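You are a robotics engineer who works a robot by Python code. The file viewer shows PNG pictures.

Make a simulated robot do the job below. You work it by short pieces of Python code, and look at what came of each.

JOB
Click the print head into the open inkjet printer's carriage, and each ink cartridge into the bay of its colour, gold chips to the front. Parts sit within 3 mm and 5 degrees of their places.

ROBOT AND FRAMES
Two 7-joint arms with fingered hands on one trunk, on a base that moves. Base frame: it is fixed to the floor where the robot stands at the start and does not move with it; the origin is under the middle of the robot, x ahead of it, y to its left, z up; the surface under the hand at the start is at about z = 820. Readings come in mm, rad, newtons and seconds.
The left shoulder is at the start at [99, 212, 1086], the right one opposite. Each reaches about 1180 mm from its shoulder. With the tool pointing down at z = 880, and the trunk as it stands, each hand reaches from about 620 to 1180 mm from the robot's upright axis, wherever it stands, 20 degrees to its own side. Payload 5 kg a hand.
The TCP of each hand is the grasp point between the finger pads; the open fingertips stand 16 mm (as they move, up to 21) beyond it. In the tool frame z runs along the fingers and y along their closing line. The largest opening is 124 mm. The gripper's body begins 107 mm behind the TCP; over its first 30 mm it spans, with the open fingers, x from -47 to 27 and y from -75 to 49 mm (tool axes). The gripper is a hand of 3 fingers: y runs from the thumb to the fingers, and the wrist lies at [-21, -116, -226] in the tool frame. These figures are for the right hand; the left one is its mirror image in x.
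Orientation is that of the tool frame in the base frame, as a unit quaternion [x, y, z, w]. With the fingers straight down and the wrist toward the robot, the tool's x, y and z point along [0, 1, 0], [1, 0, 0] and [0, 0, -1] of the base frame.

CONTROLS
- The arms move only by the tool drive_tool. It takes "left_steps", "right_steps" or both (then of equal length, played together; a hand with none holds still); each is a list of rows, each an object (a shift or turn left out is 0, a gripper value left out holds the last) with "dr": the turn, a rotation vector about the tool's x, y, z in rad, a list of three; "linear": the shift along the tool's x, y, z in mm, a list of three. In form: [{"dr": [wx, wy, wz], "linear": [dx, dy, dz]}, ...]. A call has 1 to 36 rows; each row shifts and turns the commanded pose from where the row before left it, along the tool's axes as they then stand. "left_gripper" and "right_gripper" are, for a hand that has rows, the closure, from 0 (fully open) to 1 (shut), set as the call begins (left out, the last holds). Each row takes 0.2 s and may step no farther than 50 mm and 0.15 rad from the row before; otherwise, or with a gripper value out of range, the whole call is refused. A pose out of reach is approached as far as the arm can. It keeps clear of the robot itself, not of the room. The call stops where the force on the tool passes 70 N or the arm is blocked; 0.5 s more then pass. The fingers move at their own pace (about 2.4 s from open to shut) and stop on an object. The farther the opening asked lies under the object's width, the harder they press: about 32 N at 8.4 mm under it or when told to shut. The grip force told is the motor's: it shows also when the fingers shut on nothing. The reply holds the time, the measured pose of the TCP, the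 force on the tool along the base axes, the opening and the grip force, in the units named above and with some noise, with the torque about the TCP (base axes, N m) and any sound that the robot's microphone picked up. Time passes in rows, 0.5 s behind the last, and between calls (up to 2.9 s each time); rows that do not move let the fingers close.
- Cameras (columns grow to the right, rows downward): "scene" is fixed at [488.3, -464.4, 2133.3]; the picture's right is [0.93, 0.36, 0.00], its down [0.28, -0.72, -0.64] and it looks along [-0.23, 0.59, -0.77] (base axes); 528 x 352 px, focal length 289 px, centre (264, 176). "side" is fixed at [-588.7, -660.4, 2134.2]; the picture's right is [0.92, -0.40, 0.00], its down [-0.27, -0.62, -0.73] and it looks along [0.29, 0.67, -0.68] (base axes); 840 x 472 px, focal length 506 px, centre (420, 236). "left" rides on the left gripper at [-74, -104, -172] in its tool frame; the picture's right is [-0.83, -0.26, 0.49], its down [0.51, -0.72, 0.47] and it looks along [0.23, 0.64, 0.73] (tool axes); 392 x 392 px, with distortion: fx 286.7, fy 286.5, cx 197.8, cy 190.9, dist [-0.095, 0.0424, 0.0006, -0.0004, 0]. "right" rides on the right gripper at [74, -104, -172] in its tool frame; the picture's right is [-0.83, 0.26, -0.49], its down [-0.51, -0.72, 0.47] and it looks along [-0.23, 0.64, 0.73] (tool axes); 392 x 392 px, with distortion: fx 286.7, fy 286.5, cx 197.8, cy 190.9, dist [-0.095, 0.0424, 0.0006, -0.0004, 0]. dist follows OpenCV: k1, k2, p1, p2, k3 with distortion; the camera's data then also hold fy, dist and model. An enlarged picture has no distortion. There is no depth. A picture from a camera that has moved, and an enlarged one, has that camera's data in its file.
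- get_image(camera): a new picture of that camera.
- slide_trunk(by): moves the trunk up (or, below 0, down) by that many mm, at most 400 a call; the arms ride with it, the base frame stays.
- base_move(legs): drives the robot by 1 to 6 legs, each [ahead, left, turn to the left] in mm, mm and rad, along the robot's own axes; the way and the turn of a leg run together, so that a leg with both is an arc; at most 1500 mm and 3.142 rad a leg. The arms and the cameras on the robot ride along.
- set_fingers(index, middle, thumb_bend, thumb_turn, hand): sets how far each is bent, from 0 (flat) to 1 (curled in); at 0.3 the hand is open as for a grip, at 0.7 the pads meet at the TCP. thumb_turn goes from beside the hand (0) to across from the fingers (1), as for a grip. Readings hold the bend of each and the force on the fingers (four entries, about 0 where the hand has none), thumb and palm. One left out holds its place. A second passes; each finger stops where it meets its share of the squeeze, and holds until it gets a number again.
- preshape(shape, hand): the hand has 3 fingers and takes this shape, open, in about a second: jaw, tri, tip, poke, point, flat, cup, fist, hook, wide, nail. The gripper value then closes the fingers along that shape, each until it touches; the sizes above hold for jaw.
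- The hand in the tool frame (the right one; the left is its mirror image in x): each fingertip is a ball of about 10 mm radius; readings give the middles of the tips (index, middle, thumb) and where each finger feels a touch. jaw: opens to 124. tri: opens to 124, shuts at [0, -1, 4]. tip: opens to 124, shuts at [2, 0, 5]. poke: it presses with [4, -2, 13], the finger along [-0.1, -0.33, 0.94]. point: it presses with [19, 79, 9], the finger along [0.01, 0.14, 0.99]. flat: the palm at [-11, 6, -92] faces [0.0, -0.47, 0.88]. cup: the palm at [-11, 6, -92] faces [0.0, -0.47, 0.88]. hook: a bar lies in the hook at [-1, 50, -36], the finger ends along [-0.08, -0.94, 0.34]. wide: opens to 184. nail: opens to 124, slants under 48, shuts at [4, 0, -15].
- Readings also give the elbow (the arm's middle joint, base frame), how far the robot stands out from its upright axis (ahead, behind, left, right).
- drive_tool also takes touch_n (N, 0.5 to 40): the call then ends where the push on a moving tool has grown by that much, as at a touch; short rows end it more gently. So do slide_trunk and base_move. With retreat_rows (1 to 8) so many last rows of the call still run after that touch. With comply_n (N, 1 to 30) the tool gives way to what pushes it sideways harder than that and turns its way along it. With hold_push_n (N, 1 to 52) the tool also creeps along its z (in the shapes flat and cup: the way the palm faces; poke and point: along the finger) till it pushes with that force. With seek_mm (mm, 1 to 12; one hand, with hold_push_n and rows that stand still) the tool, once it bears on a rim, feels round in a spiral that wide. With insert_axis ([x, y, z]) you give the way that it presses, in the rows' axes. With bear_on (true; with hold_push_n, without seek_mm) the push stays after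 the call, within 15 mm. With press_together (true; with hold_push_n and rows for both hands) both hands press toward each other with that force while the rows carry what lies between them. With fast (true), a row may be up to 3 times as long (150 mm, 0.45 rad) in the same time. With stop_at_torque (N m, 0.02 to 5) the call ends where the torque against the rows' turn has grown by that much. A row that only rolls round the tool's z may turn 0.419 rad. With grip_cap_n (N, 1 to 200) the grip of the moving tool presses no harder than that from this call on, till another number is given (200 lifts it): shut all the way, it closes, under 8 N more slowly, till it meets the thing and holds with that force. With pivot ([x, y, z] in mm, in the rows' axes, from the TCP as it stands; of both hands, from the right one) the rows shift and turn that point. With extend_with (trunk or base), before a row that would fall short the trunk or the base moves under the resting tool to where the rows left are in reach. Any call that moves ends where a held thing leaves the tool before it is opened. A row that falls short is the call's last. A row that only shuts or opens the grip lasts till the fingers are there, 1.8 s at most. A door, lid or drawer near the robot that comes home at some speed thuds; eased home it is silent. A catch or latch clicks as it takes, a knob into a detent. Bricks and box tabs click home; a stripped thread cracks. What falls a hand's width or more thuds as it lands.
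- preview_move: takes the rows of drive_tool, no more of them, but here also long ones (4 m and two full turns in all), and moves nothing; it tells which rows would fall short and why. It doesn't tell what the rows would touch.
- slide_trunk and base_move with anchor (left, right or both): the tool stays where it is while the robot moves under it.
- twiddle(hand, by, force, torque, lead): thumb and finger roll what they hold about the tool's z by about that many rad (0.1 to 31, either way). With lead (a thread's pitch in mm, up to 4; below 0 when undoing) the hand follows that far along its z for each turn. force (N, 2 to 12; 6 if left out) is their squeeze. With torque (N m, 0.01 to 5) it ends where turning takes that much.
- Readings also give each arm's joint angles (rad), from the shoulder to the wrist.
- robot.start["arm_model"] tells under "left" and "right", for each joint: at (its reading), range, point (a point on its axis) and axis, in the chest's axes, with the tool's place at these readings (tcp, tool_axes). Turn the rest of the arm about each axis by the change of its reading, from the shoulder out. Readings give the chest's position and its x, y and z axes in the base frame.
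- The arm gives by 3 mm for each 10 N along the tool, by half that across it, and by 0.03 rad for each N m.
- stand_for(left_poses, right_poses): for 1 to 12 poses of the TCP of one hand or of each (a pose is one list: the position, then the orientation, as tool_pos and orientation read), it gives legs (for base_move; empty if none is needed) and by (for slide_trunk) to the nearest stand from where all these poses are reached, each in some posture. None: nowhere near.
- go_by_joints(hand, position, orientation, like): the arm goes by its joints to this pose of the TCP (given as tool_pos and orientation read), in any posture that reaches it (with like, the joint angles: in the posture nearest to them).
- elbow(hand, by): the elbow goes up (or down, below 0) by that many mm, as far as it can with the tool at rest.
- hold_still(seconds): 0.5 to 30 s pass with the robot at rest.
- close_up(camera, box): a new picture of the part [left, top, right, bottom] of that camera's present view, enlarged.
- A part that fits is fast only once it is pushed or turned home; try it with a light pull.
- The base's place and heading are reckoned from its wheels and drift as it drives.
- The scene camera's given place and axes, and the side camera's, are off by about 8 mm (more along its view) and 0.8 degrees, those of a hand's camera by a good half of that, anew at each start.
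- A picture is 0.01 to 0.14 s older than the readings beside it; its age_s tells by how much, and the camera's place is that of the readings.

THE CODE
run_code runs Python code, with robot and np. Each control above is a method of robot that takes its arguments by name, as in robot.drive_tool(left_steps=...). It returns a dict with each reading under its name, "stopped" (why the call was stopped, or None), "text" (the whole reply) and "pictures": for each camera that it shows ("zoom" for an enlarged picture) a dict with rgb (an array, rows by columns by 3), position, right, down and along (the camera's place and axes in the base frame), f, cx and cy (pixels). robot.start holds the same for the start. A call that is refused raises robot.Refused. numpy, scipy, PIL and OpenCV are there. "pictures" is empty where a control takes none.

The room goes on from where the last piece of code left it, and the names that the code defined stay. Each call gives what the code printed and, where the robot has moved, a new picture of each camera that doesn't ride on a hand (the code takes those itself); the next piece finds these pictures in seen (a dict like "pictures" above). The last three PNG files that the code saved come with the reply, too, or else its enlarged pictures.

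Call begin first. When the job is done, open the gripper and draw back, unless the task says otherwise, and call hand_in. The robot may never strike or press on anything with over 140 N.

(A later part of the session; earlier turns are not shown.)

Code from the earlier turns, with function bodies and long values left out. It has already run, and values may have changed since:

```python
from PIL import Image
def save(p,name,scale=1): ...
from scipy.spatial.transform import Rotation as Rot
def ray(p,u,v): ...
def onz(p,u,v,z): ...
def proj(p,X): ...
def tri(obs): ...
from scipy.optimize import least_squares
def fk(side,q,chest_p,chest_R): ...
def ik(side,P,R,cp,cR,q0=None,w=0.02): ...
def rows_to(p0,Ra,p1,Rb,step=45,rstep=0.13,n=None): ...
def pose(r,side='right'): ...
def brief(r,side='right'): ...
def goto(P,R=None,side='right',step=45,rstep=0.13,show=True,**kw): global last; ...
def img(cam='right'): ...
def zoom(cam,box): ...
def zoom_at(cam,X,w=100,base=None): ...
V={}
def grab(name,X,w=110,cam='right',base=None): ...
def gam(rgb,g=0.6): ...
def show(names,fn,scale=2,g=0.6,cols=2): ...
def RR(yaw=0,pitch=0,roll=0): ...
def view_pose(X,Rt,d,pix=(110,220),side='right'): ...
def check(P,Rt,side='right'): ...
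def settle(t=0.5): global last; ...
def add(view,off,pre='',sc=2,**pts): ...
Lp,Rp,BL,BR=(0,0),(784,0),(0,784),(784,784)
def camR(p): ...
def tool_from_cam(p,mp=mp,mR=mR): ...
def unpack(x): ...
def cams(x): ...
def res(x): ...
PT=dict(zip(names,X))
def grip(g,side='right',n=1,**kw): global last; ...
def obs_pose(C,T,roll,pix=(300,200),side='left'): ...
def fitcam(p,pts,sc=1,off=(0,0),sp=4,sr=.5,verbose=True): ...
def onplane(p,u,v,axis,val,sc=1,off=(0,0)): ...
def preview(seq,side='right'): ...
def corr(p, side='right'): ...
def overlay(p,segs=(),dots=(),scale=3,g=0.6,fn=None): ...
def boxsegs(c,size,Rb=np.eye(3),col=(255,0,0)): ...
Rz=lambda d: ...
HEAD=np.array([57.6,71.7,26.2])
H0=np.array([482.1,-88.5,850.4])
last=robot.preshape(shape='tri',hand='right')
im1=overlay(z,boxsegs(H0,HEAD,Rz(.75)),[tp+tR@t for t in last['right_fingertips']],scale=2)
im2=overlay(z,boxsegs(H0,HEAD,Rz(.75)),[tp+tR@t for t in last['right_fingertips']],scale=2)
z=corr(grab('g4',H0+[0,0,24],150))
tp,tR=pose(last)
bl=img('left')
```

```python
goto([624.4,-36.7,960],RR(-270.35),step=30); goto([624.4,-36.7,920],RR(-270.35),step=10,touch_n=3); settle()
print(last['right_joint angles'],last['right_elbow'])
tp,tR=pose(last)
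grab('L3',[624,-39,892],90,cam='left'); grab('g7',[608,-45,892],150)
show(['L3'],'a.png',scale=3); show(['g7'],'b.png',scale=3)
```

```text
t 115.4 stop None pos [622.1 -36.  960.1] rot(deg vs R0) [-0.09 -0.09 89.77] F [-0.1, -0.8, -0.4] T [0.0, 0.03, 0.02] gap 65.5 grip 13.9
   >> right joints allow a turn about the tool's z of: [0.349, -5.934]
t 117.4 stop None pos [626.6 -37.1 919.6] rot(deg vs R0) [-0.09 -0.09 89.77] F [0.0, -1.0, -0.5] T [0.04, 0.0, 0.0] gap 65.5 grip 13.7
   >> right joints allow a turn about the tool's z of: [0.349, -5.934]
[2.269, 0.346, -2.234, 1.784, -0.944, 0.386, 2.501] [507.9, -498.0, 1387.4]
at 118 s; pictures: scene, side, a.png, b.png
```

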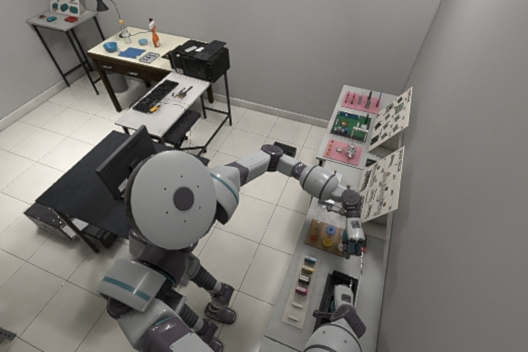

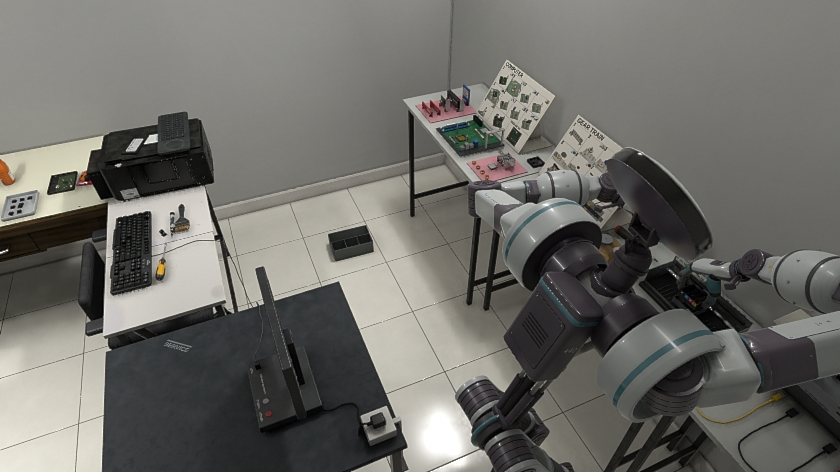

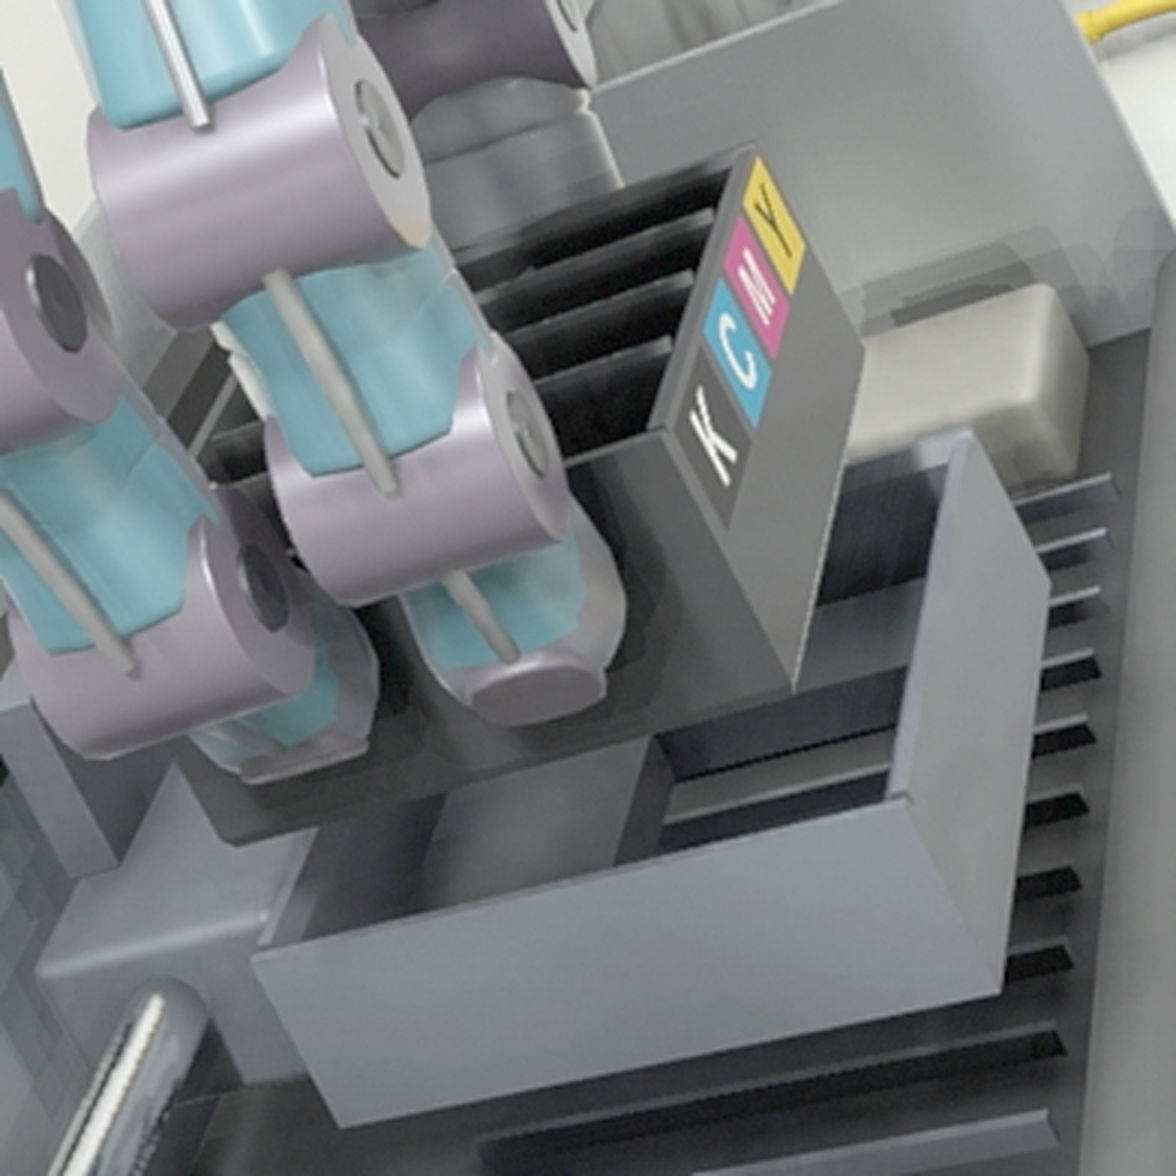

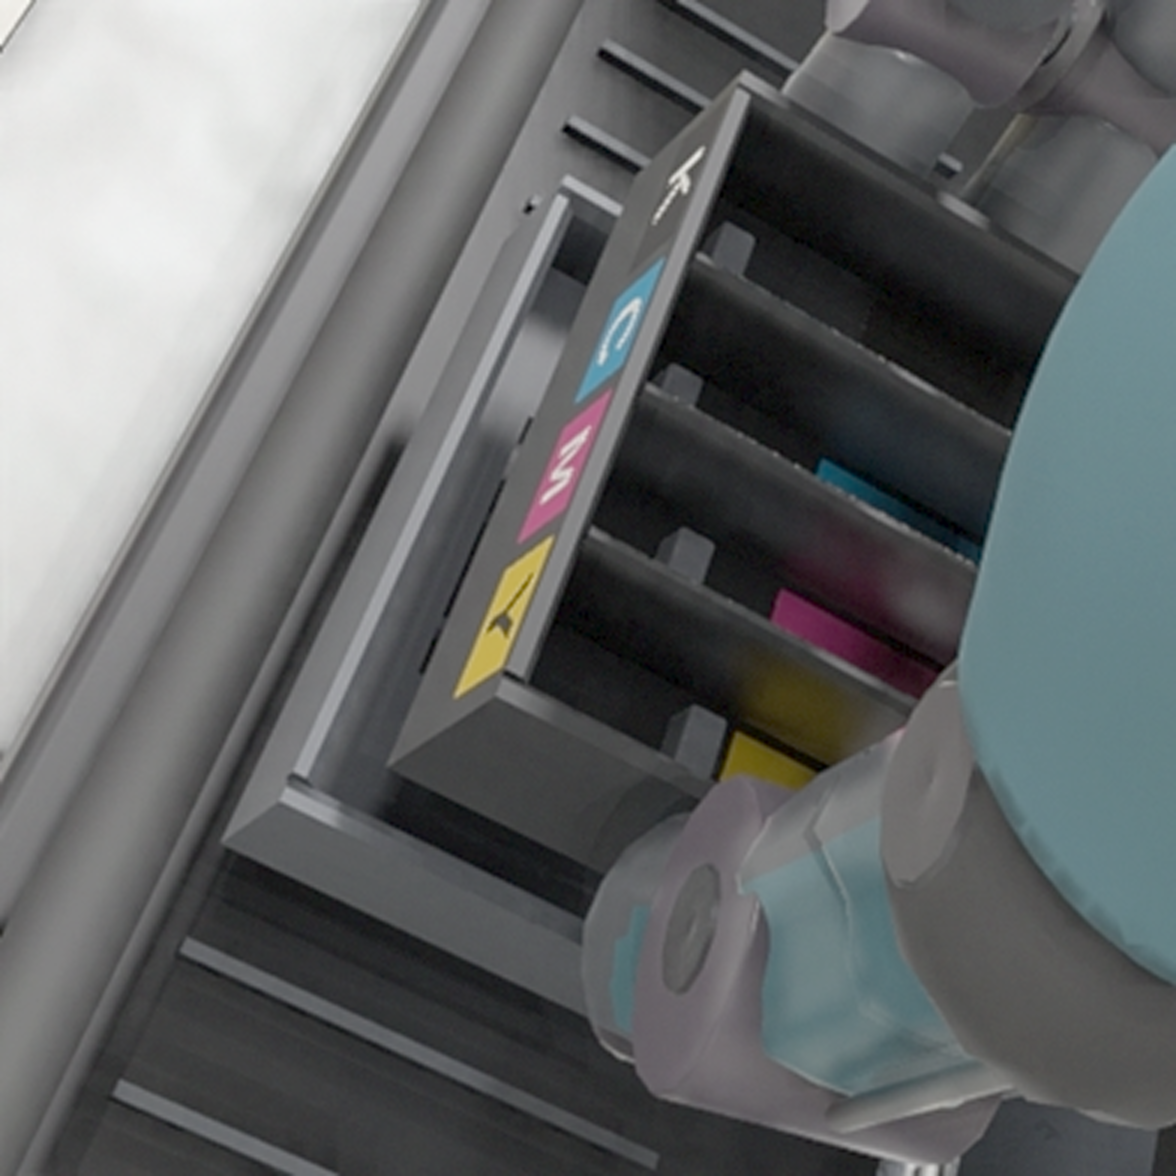

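```python
HL={k:Rz(180-.75)@(PT[k]-H0) for k in ['HA','HB','HC','HD','HAb','HCb','HDb','c1','c2','m1','m2','y1','y2']}
HL['HBb']=np.array([-28.8,35.85,-13.1]); 
for k in HL: print(k,HL[k])
PT['oK']=np.array([656.9,0.5,863.6])
def fitobj(model,obsl,c0,R0_=np.eye(3),sp=5,sr=5):
    def f(x):
        Ro=Rot.from_rotvec(x[3:]).as_matrix()@R0_; r=[]
        for p,pts,sc,off in obsl:
            for k,uv in pts.items():
                r+=list((proj(p,c0+x[:3]+Ro@model[k])+.5-(np.array(uv)-off)/sc)/.7)
        return np.r_[r,x[:3]/sp,x[3:]/np.radians(sr)]
    s=least_squares(f,np.zeros(6),loss='soft_l1',x_scale='jac')
    Ro=Rot.from_rotvec(s.x[3:]).as_matrix()@R0_
    sd=np.sqrt(np.diag(np.linalg.inv(s.jac.T@s.jac)))
    print('obj centre',c0+s.x[:3],'rot deg',np.degrees(Rot.from_matrix(Ro).as_rotvec()),'rms',(f(s.x)[:-6]*.7).std().round(2),'sd',sd[:3],np.degrees(sd[3:]))
    return c0+s.x[:3],Ro
L3=fitcam(V['L3'],dict(rK=(252,957),rI=(906,800),rJ=(968,430),oG=(1001,991),oH=(1050,583),oK=(341,1128),tW=(116,868),hB=(655,735)),sc=3)
g7=fitcam(corr(V['g7']),dict(rI=(565,176),rJ=(283,798),oH=(221,841)),sc=3,sp=1.2,sr=.2)
hc,hR=fitobj(HL,[(L3,dict(HB=(668,431),HA=(754,145),HBb=(793,688),HAb=(865,348),HDb=(229,845)),3,(0,0)),(g7,dict(HB=(743,70),HA=(497,691),HAb=(386,766),c2=(821,459),m2=(781,590),y2=(735,730)),3,(0,0))],np.array([626,-39,909.]))
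CAR=np.mean([PT[k] for k in('rI','rJ','rK','rL')],0); print('carriage',CAR,'tcp',tp)
print('bottom centre',hc+hR@[0,0,-13.1])
```

```text
HA [-28.79 -35.77  13.19]
HB [-28.81  35.82  13.11]
HC [ 28.83 -35.89  13.08]
HD [28.87 35.9  13.17]
HAb [-28.79 -36.08 -12.63]
HCb [ 28.83 -36.02 -13.31]
HDb [ 28.87  35.99 -13.03]
c1 [ 0.11 -0.19 -4.22]
c2 [ 0.11 10.2  -4.25]
m1 [  0.15 -16.43  -4.27]
m2 [ 0.18 -5.73 -3.98]
y1 [  0.03 -32.3   -4.34]
y2 [  0.02 -21.43  -4.17]
HBb [-28.8   35.85 -13.1 ]
fitcam d [ 0.64  4.85 -0.46] [-0.73 -0.23 -0.35] rms px 0.67
fitcam d [-0.09  0.54  0.29] [ 0.1  -0.02 -0.05] rms px 0.2
obj centre [626.09 -38.97 908.28] rot deg [-0.29  0.98  0.12] rms 0.94 sd [0.09 0.12 0.13] [0.22 0.25 0.16]
carriage [624.41 -38.67 883.35] tcp [626.4 -37.1 919.8]
bottom centre [625.87 -39.04 895.18]
at 118 s; pictures: none, as the robot has not moved
```

```python
def rel(d=(0,0,0),rot=(0,0,0),pivot=None,side='right',step=10,n=None,still=0,show=True,**kw):
    global last
    p0,Ra=pose(last,side); Rd=Rot.from_rotvec(np.radians(rot)).as_matrix()
    pv=p0 if pivot is None else np.array(pivot,float)
    p1=pv+Rd@(p0-pv)+np.array(d,float)
    rows=rows_to(p0,Ra,p1,Rd@Ra,step,0.1,n)+[{} for _ in range(still)]
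    last=robot.drive_tool(**{side+'_steps':rows},**kw)
    if show: brief(last,side)
    return last
rel([-1.5,0.35,0],[0.2,-0.8,-0.4],pivot=[625.9,-39,895.2],n=2)
rel([0,0,-9.5],step=3,touch_n=3); settle()
grab('L4',[624,-39,892],90,cam='left'); grab('g8',[608,-45,892],150)
show(['L4'],'a.png',scale=3); show(['g8'],'b.png',scale=3)
```

```text
t 118.8 stop None pos [623.9 -36.8 920.1] rot(deg vs R0) [-0.45 -0.63 89.2 ] F [-0.1, 0.2, -1.3] T [0.03, -0.05, -0.01] gap 65.5 grip 14.1
   >> right joints allow a turn about the tool's z of: [0.175, -6.283]
t 120.0 stop None pos [624.  -36.1 911.9] rot(deg vs R0) [-0.54 -0.72 89.2 ] F [-0.1, -0.3, 0.0] T [0.01, 0.02, 0.0] gap 65.5 grip 14.3
   >> right joints allow a turn about the tool's z of: [0.175, -6.283]
at 121 s; pictures: scene, side, a.png, b.png
```

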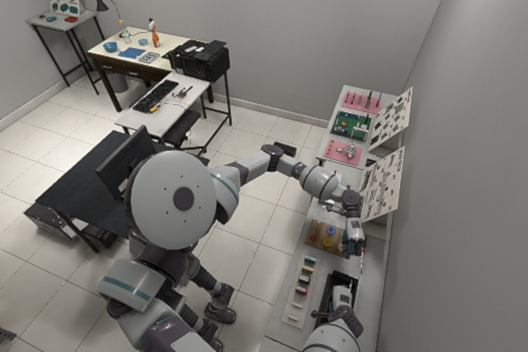

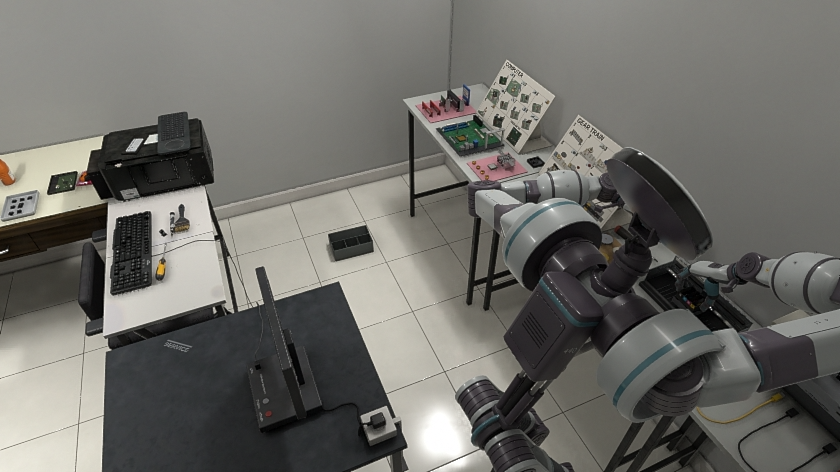

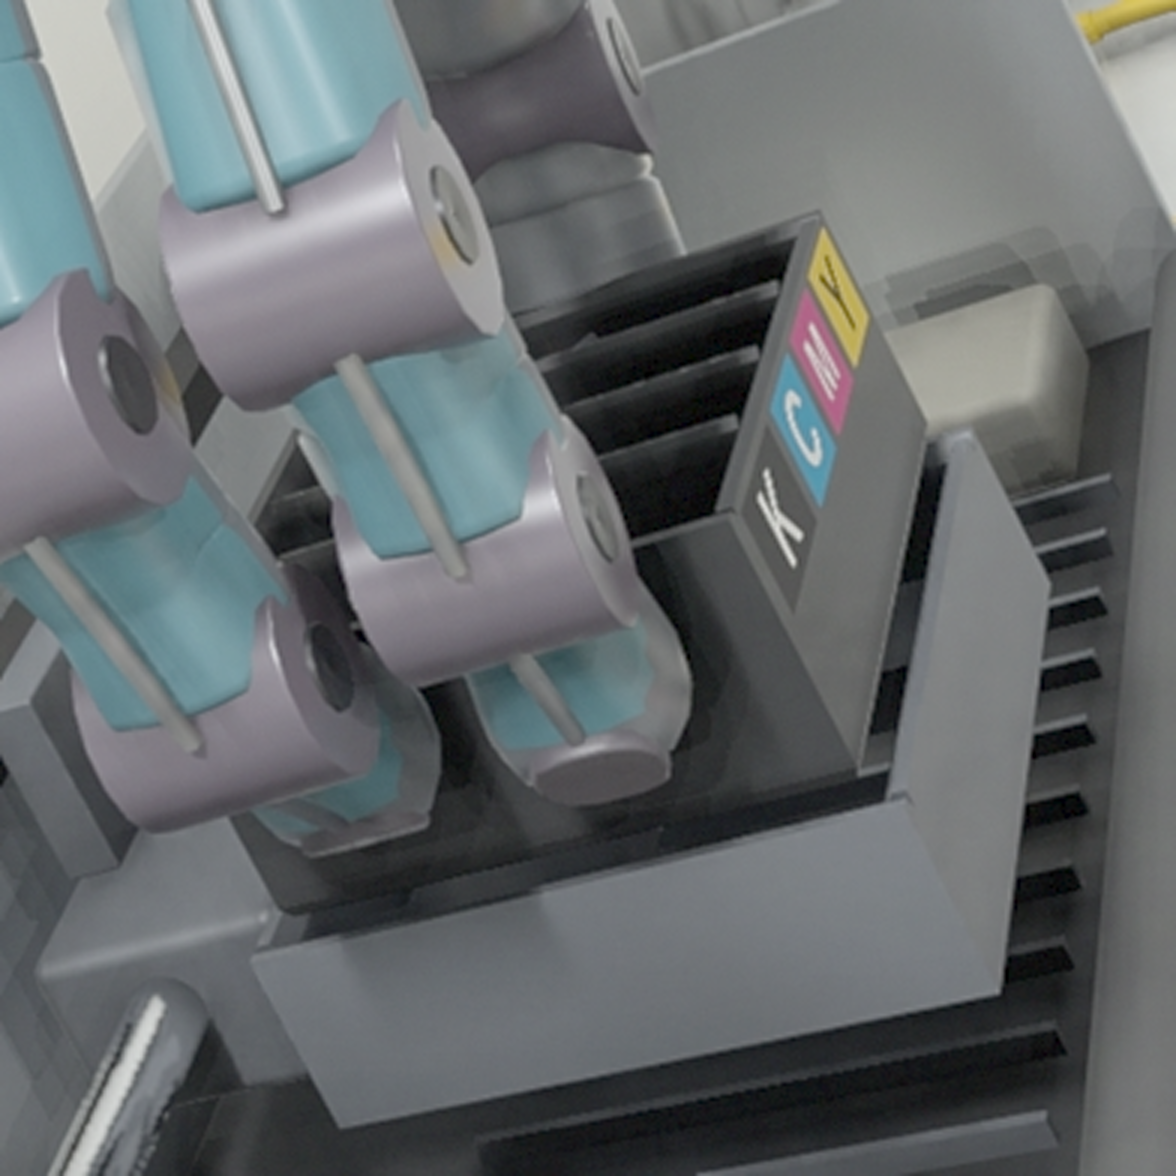

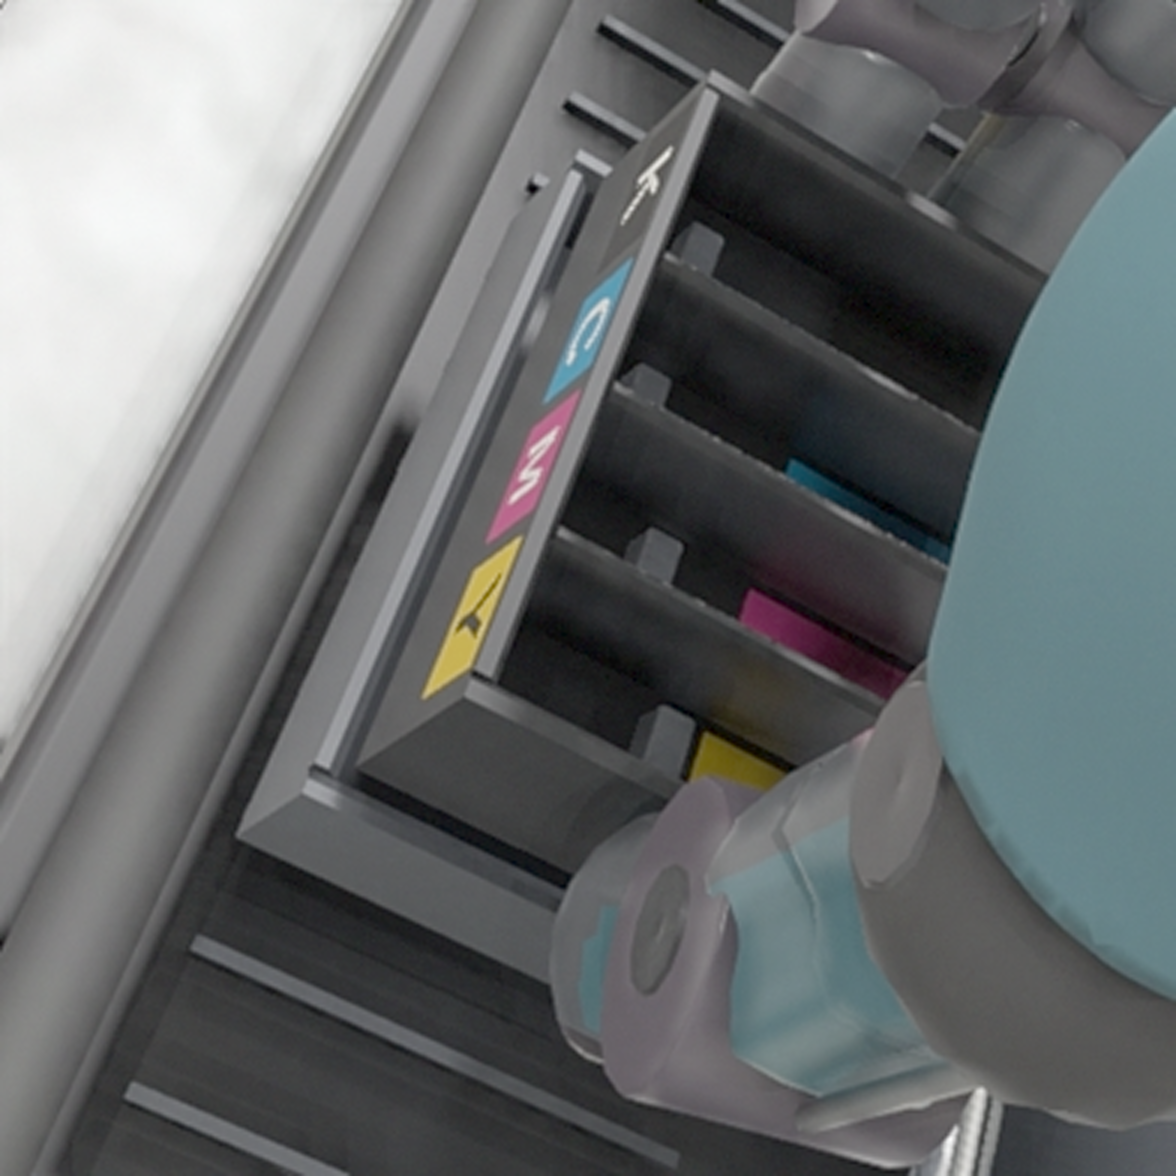

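```python
L4=fitcam(V['L4'],dict(rK=(252,957),rI=(906,800),rJ=(968,430),oG=(1001,991),oH=(1050,583),oK=(341,1128),tW=(116,868)),sc=3)
g8=fitcam(corr(V['g8']),dict(rI=(579,150),rJ=(303,789),oH=(236,834)),sc=3,sp=1.2,sr=.2)
hc,hR=fitobj(HL,[(L4,dict(HB=(734,513),HA=(819,212),HBb=(861,769),HAb=(928,420),HDb=(287,914)),3,(0,0)),(g8,dict(HB=(711,70),HA=(465,691),HAb=(354,766),c2=(789,459),m2=(749,590),y2=(703,730)),3,(0,0))],np.array([624,-39,900.]))
bc=hc+hR@[0,0,-13.1]; print('bottom centre',bc,'carriage',CAR,pose(last)[0])
```

```text
fitcam d [ 0.96  4.89 -0.44] [-0.72 -0.2  -0.4 ] rms px 0.65
fitcam d [-0.37 -0.49 -0.63] [-0.09  0.05  0.02] rms px 0.05
obj centre [623.79 -39.01 899.14] rot deg [-0.13  0.6  -0.44] rms 0.72 sd [0.08 0.11 0.13] [0.2  0.22 0.14]
bottom centre [623.65 -39.04 886.04] carriage [624.41 -38.67 883.35] [623.9 -36.1 911.9]
at 121 s; pictures: none, as the robot has not moved
```

```python
rel([0.6,0.3,0],n=1)
rel([0,0,-7],step=1.0,touch_n=5,still=2)
print(last['right_fingertips'],last['right_finger forces'])
grab('L5',[624,-39,892],90,cam='left'); grab('g9',[608,-45,892],150)
show(['L5','g9'],'a.png')
```

```text
t 121.1 stop None pos [625.2 -36.7 911. ] rot(deg vs R0) [-0.54 -0.72 89.2 ] F [0.2, 0.4, -0.4] T [-0.03, 0.04, 0.0] gap 65.5 grip 13.8
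   >> right joints allow a turn about the tool's z of: [0.175, -6.283]
t 123.1 stop None pos [624.2 -36.2 903.3] rot(deg vs R0) [-0.54 -0.72 89.2 ] F [-0.3, -0.1, -1.1] T [-0.01, 0.0, -0.02] gap 65.0 grip 13.9
   >> right joints allow a turn about the tool's z of: [0.175, -6.283]
[[11.3, 41.2, 4.5], [-12.3, 41.5, 5.1], [-0.4, -45.1, 3.8]] [7.0, 6.2, 0.0, 0.0, 13.5, 0.1]
at 123 s; pictures: scene, side, a.png
```

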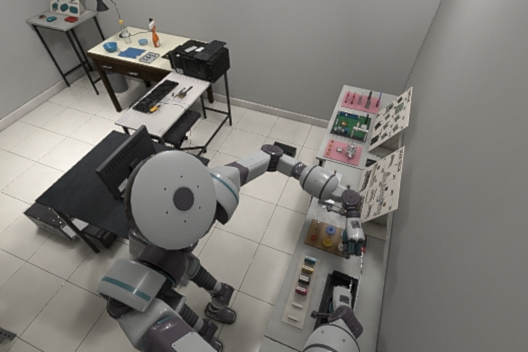

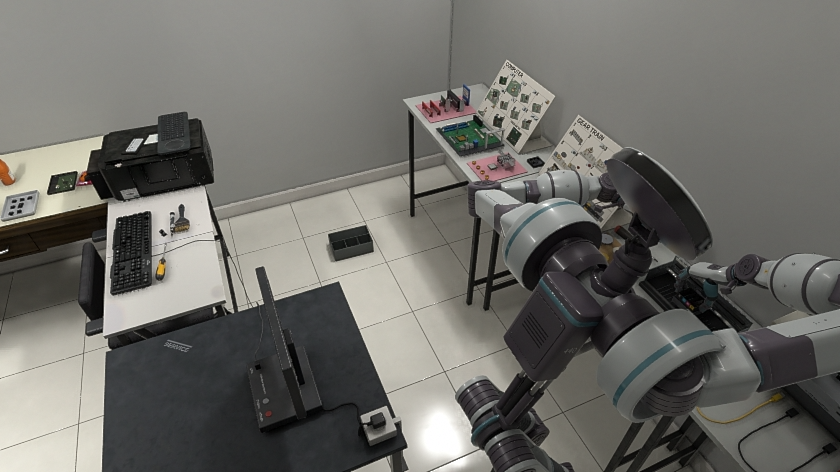

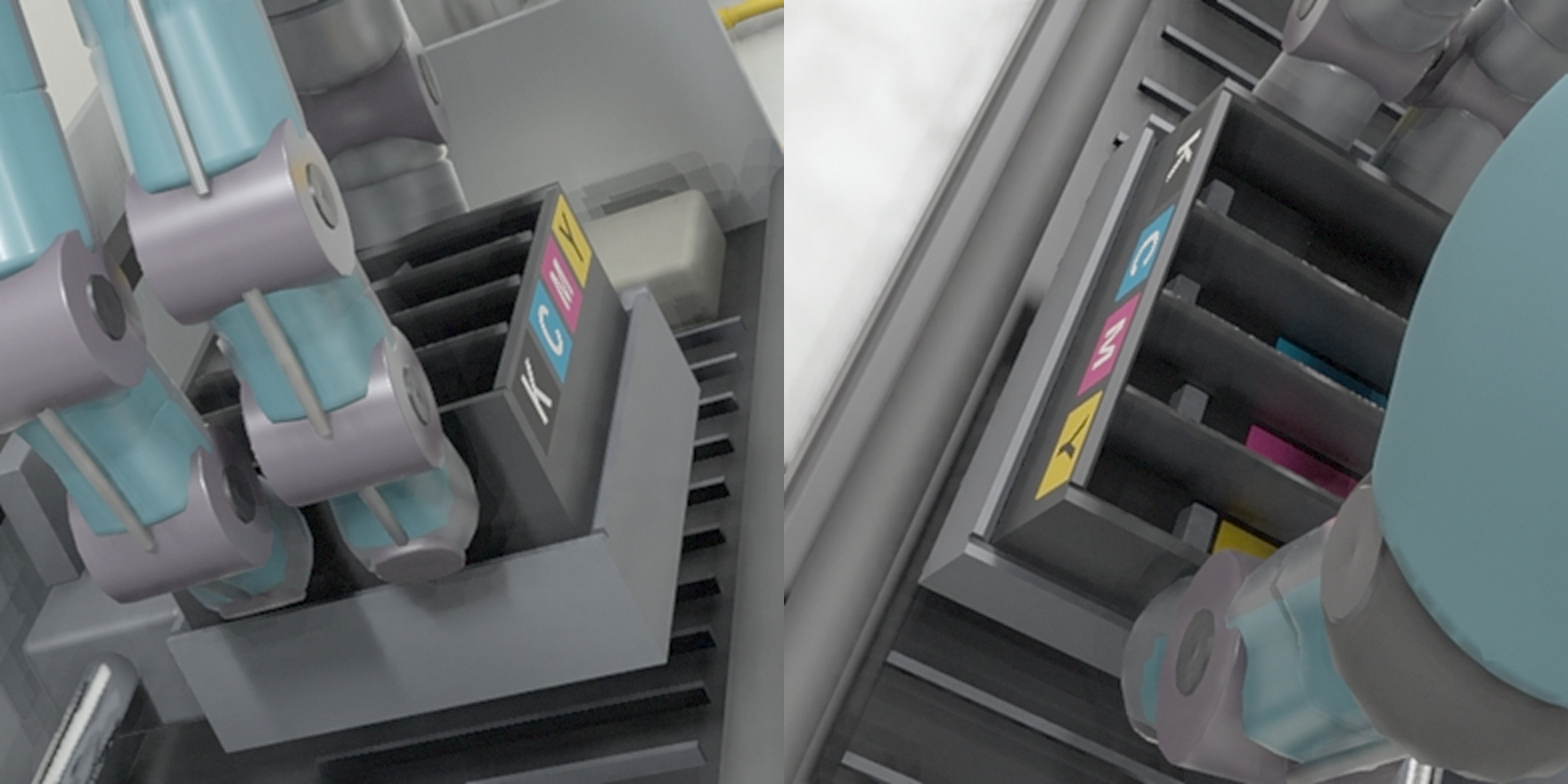

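```python
rel([0,0,-11],step=0.7,touch_n=6,still=2)
print(last['right_fingertips'],last['right_finger forces'])
grab('L6',[624,-39,892],90,cam='left'); grab('g10',[608,-45,892],150)
show(['L6','g10'],'a.png')
```

```text
t 126.8 stop stopped in row 16 (right hand): the force on the tool changed by as much as was asked; the commanded pose now lies on the row's line, as far along as the tool got pos [623.7 -35.7 895.4] rot(deg vs R0) [-0.45 -0.81 89.31] F [0.9, 0.6, 0.6] T [0.03, 0.0, 0.03] gap 64.7 grip 14.0
   >> right joints allow a turn about the tool's z of: [0.175, -6.283]
   >> stopped in row 16 (right hand): the force on the tool changed by as much as was asked; the commanded pose now lies on the row's line, as far along as the tool got
[[11.3, 41.2, 4.5], [-11.5, 41.1, 4.9], [-0.1, -46.3, 2.8]] [7.4, 7.1, 0.1, 0.0, 14.0, 0.1]
at 127 s; pictures: scene, side, a.png
```

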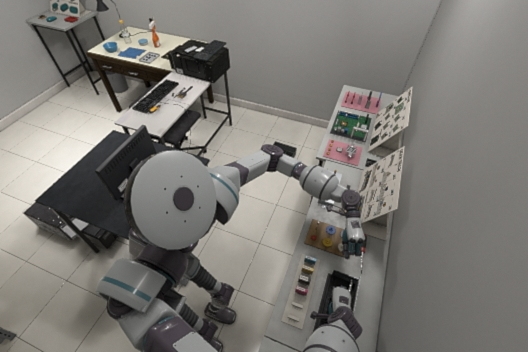

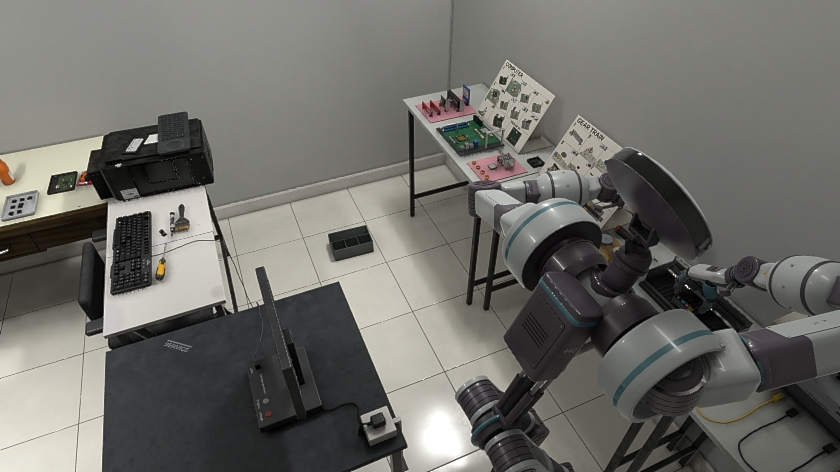

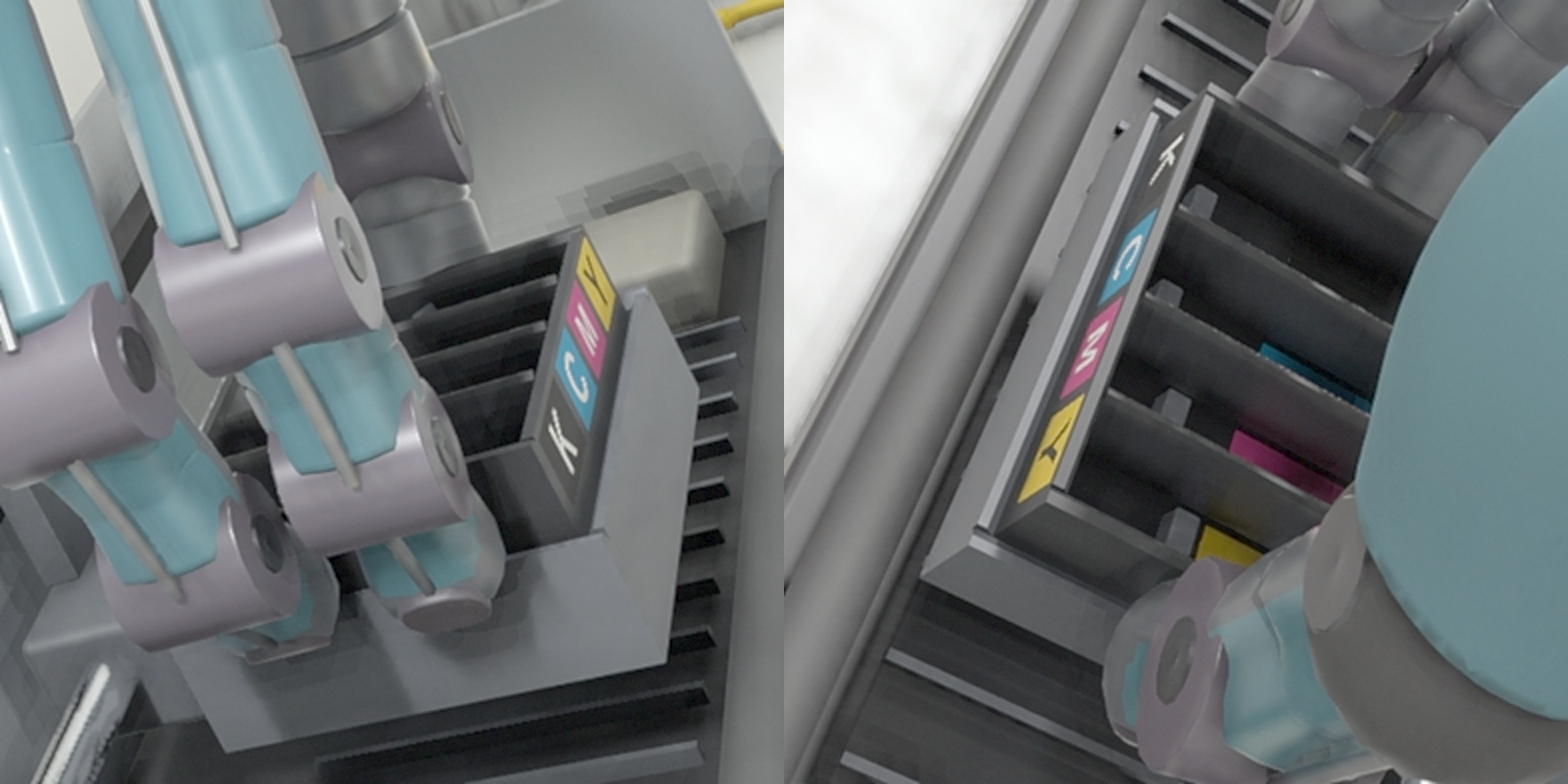

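```python
LC=dict(rK=(252,957),rI=(906,800),rJ=(968,430),oG=(1001,991),oH=(1050,583),oK=(341,1128),tW=(116,868))
L6=fitcam(V['L6'],LC,sc=3)
print(onplane(L6,533,441,1,-2.8,2),onplane(L6,582,226,1,-74.5,2))
rel([0,0,-6],step=0.5,touch_n=16,still=2)
print(last['right_fingertips'],last['right_finger forces'])
grab('L7',[624,-39,892],90,cam='left'); grab('g11',[608,-45,892],150)
show(['L7','g11'],'a.png')
```

```text
fitcam d [ 1.05  4.99 -0.44] [-0.71 -0.2  -0.4 ] rms px 0.65
[596.11  -2.8  897.27] [595.71 -74.5  897.58]
t 129.8 stop None pos [624.  -34.8 894.2] rot(deg vs R0) [-0.27 -0.99 89.2 ] F [-0.8, -1.8, 11.4] T [0.1, -0.03, 0.03] gap 64.9 grip 14.3
   >> right joints allow a turn about the tool's z of: [0.175, -6.283]
   >> heard: snap
[[11.3, 41.2, 4.5], [-11.5, 41.1, 4.9], [-0.2, -46.8, 3.1]] [7.1, 8.1, 0.1, 0.0, 15.1, 0.0]
at 130 s; pictures: scene, side, a.png
```

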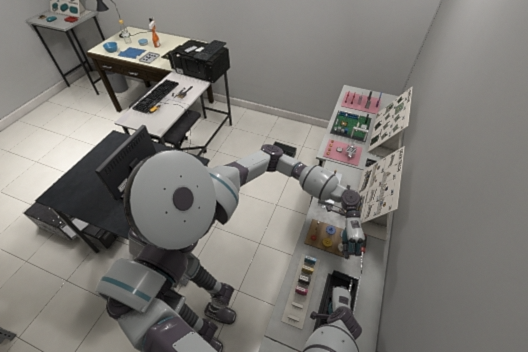

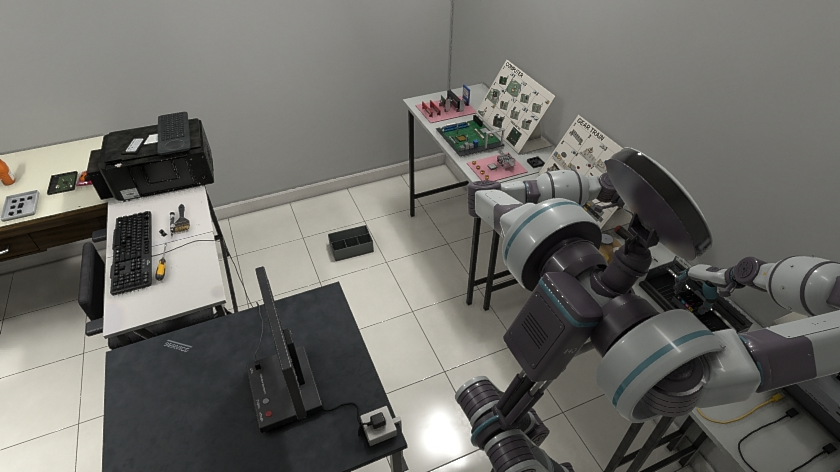

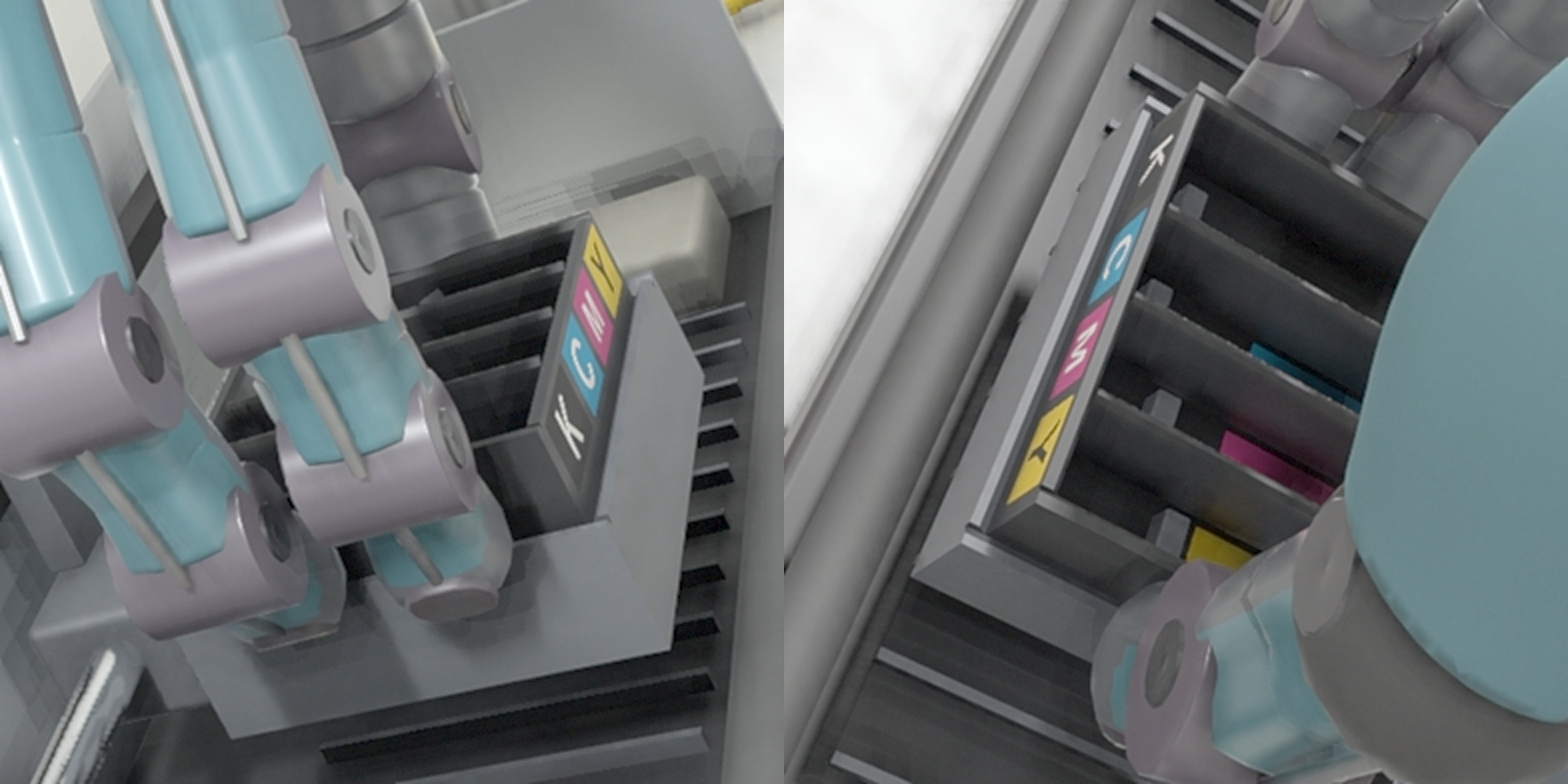

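```python
rel([0,0,3.5],step=1,still=3)
for i in range(3):
    rel([0,0,0.8],n=1,still=3)
    if last['right_ft_force'][2]<-2.8: break
```

```text
t 131.3 stop None pos [624.  -34.9 894.5] rot(deg vs R0) [-0.36 -0.9  89.31] F [-0.2, 0.0, 4.8] T [0.11, -0.04, 0.02] gap 65.1 grip 13.8
   >> right joints allow a turn about the tool's z of: [0.175, -6.283]
t 132.2 stop None pos [624.  -34.9 894.5] rot(deg vs R0) [-0.36 -0.9  89.31] F [-0.1, -0.7, 4.4] T [0.09, -0.04, 0.05] gap 65.1 grip 13.7
   >> right joints allow a turn about the tool's z of: [0.175, -6.283]
t 133.1 stop None pos [624.  -35.  894.6] rot(deg vs R0) [-0.36 -0.9  89.31] F [0.6, -0.2, 3.2] T [0.12, -0.05, 0.02] gap 65.1 grip 13.8
   >> right joints allow a turn about the tool's z of: [0.175, -6.283]
t 134.0 stop None pos [625.3 -35.7 895.4] rot(deg vs R0) [-0.27 -0.81 89.31] F [0.2, -0.5, -0.1] T [0.14, -0.04, 0.0] gap 65.1 grip 13.5
   >> right joints allow a turn about the tool's z of: [0.175, -6.283]
at 134 s; pictures: scene, side
```

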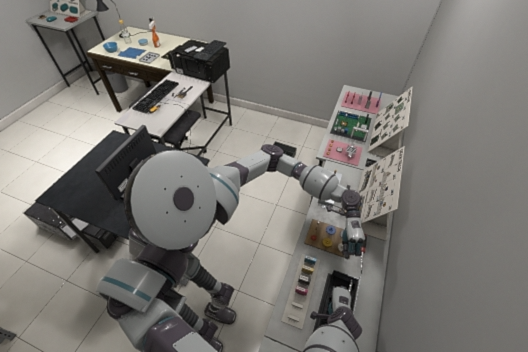

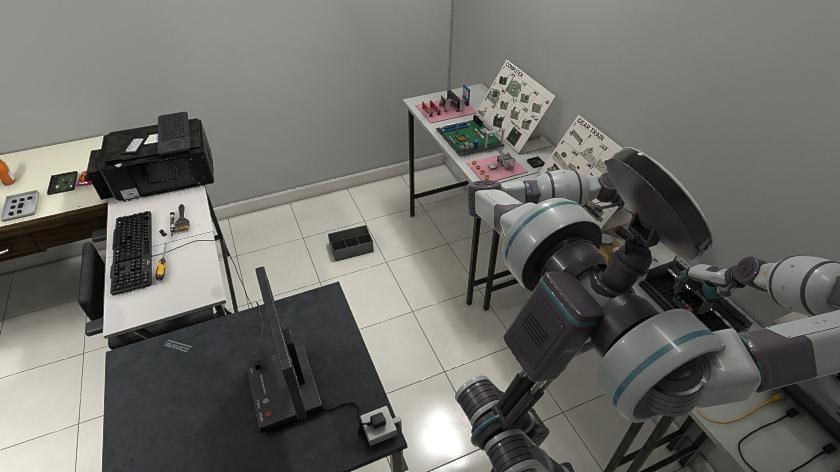

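```python
for i in range(4):
    rel([0,0,0.7],n=1,still=3)
    if last['right_ft_force'][2]<-2.8: break
rel([0,0,-0.7*(i+1)],n=2,still=2)
grip(0.29,n=3); brief(last)
rel([0,0,45],step=12)
goto([600,-60,985],RR(-225)); goto([590,-70,985],RR(-135)); goto([590,-70,985],RR(-45)); 
goto(view_pose([624,-39,890],RR(0,0),260,(110,220)),RR(0)); settle()
grab('L8',[624,-39,892],90,cam='left'); grab('s1',[624,-39,888],130)
show(['L8'],'a.png',scale=3); show(['s1'],'b.png',scale=3,g=.5)
print(last['right_joint angles'])
```

```text
t 134.9 stop None pos [625.3 -35.8 895.6] rot(deg vs R0) [-0.27 -0.81 89.31] F [-0.7, -0.5, -3.2] T [0.16, -0.04, 0.03] gap 65.0 grip 14.4
   >> right joints allow a turn about the tool's z of: [0.175, -6.283]
t 135.8 stop None pos [625.5 -35.7 895.5] rot(deg vs R0) [-0.27 -0.81 89.31] F [-1.0, -1.1, 0.0] T [0.17, -0.04, 0.07] gap 65.0 grip 14.1
   >> right joints allow a turn about the tool's z of: [0.175, -6.283]
t 137.6 stop None pos [623.5 -35.8 895.8] rot(deg vs R0) [-0.54 -0.54 89.2 ] F [-0.9, -0.2, 0.0] T [0.01, 0.02, 0.0] gap 86.3 grip 0.0
   >> right joints allow a turn about the tool's z of: [0.175, -6.283]
t 138.8 stop None pos [622.6 -35.7 939.5] rot(deg vs R0) [-0.54 -0.54 89.2 ] F [0.5, -0.6, 0.4] T [0.01, -0.02, 0.01] gap 86.3 grip 0.1
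   >> right joints allow a turn about the tool's z of: [0.175, -5.934]
t 140.6 stop None pos [601.1 -60.7 984.5] rot(deg vs R0) [  0.1   -0.52 135.18] F [0.0, -0.3, -0.2] T [0.0, 0.03, 0.04] gap 86.3 grip 0.0
   >> right joints allow a turn about the tool's z of: [1.047, -5.061]
t 143.6 stop None pos [591.6 -68.7 984.5] rot(deg vs R0) [  -0.1     0.31 -135.18] F [0.1, -0.3, -0.6] T [0.0, -0.01, -0.02] gap 86.3 grip 0.0
   >> right joints allow a turn about the tool's z of: [2.618, -3.491]
t 146.7 stop None pos [588.3 -69.9 986.6] rot(deg vs R0) [ -0.58  -0.42 -44.61] F [0.0, 0.9, 0.7] T [0.04, 0.02, 0.02] gap 86.3 grip 0.1
   >> right joints allow a turn about the tool's z of: [4.189, -1.92]
t 148.3 stop None pos [ 608.1 -107.2  946.1] rot(deg vs R0) [ 0.32  0.   -0.16] F [0.6, -0.5, -0.8] T [0.01, 0.01, 0.01] gap 86.3 grip 0.1
   >> right joints allow a turn about the tool's z of: [4.887, -1.222]
[2.283, 0.363, -2.175, 2.145, -2.269, 1.194, -1.114]
at 149 s; pictures: scene, side, a.png, b.png
```

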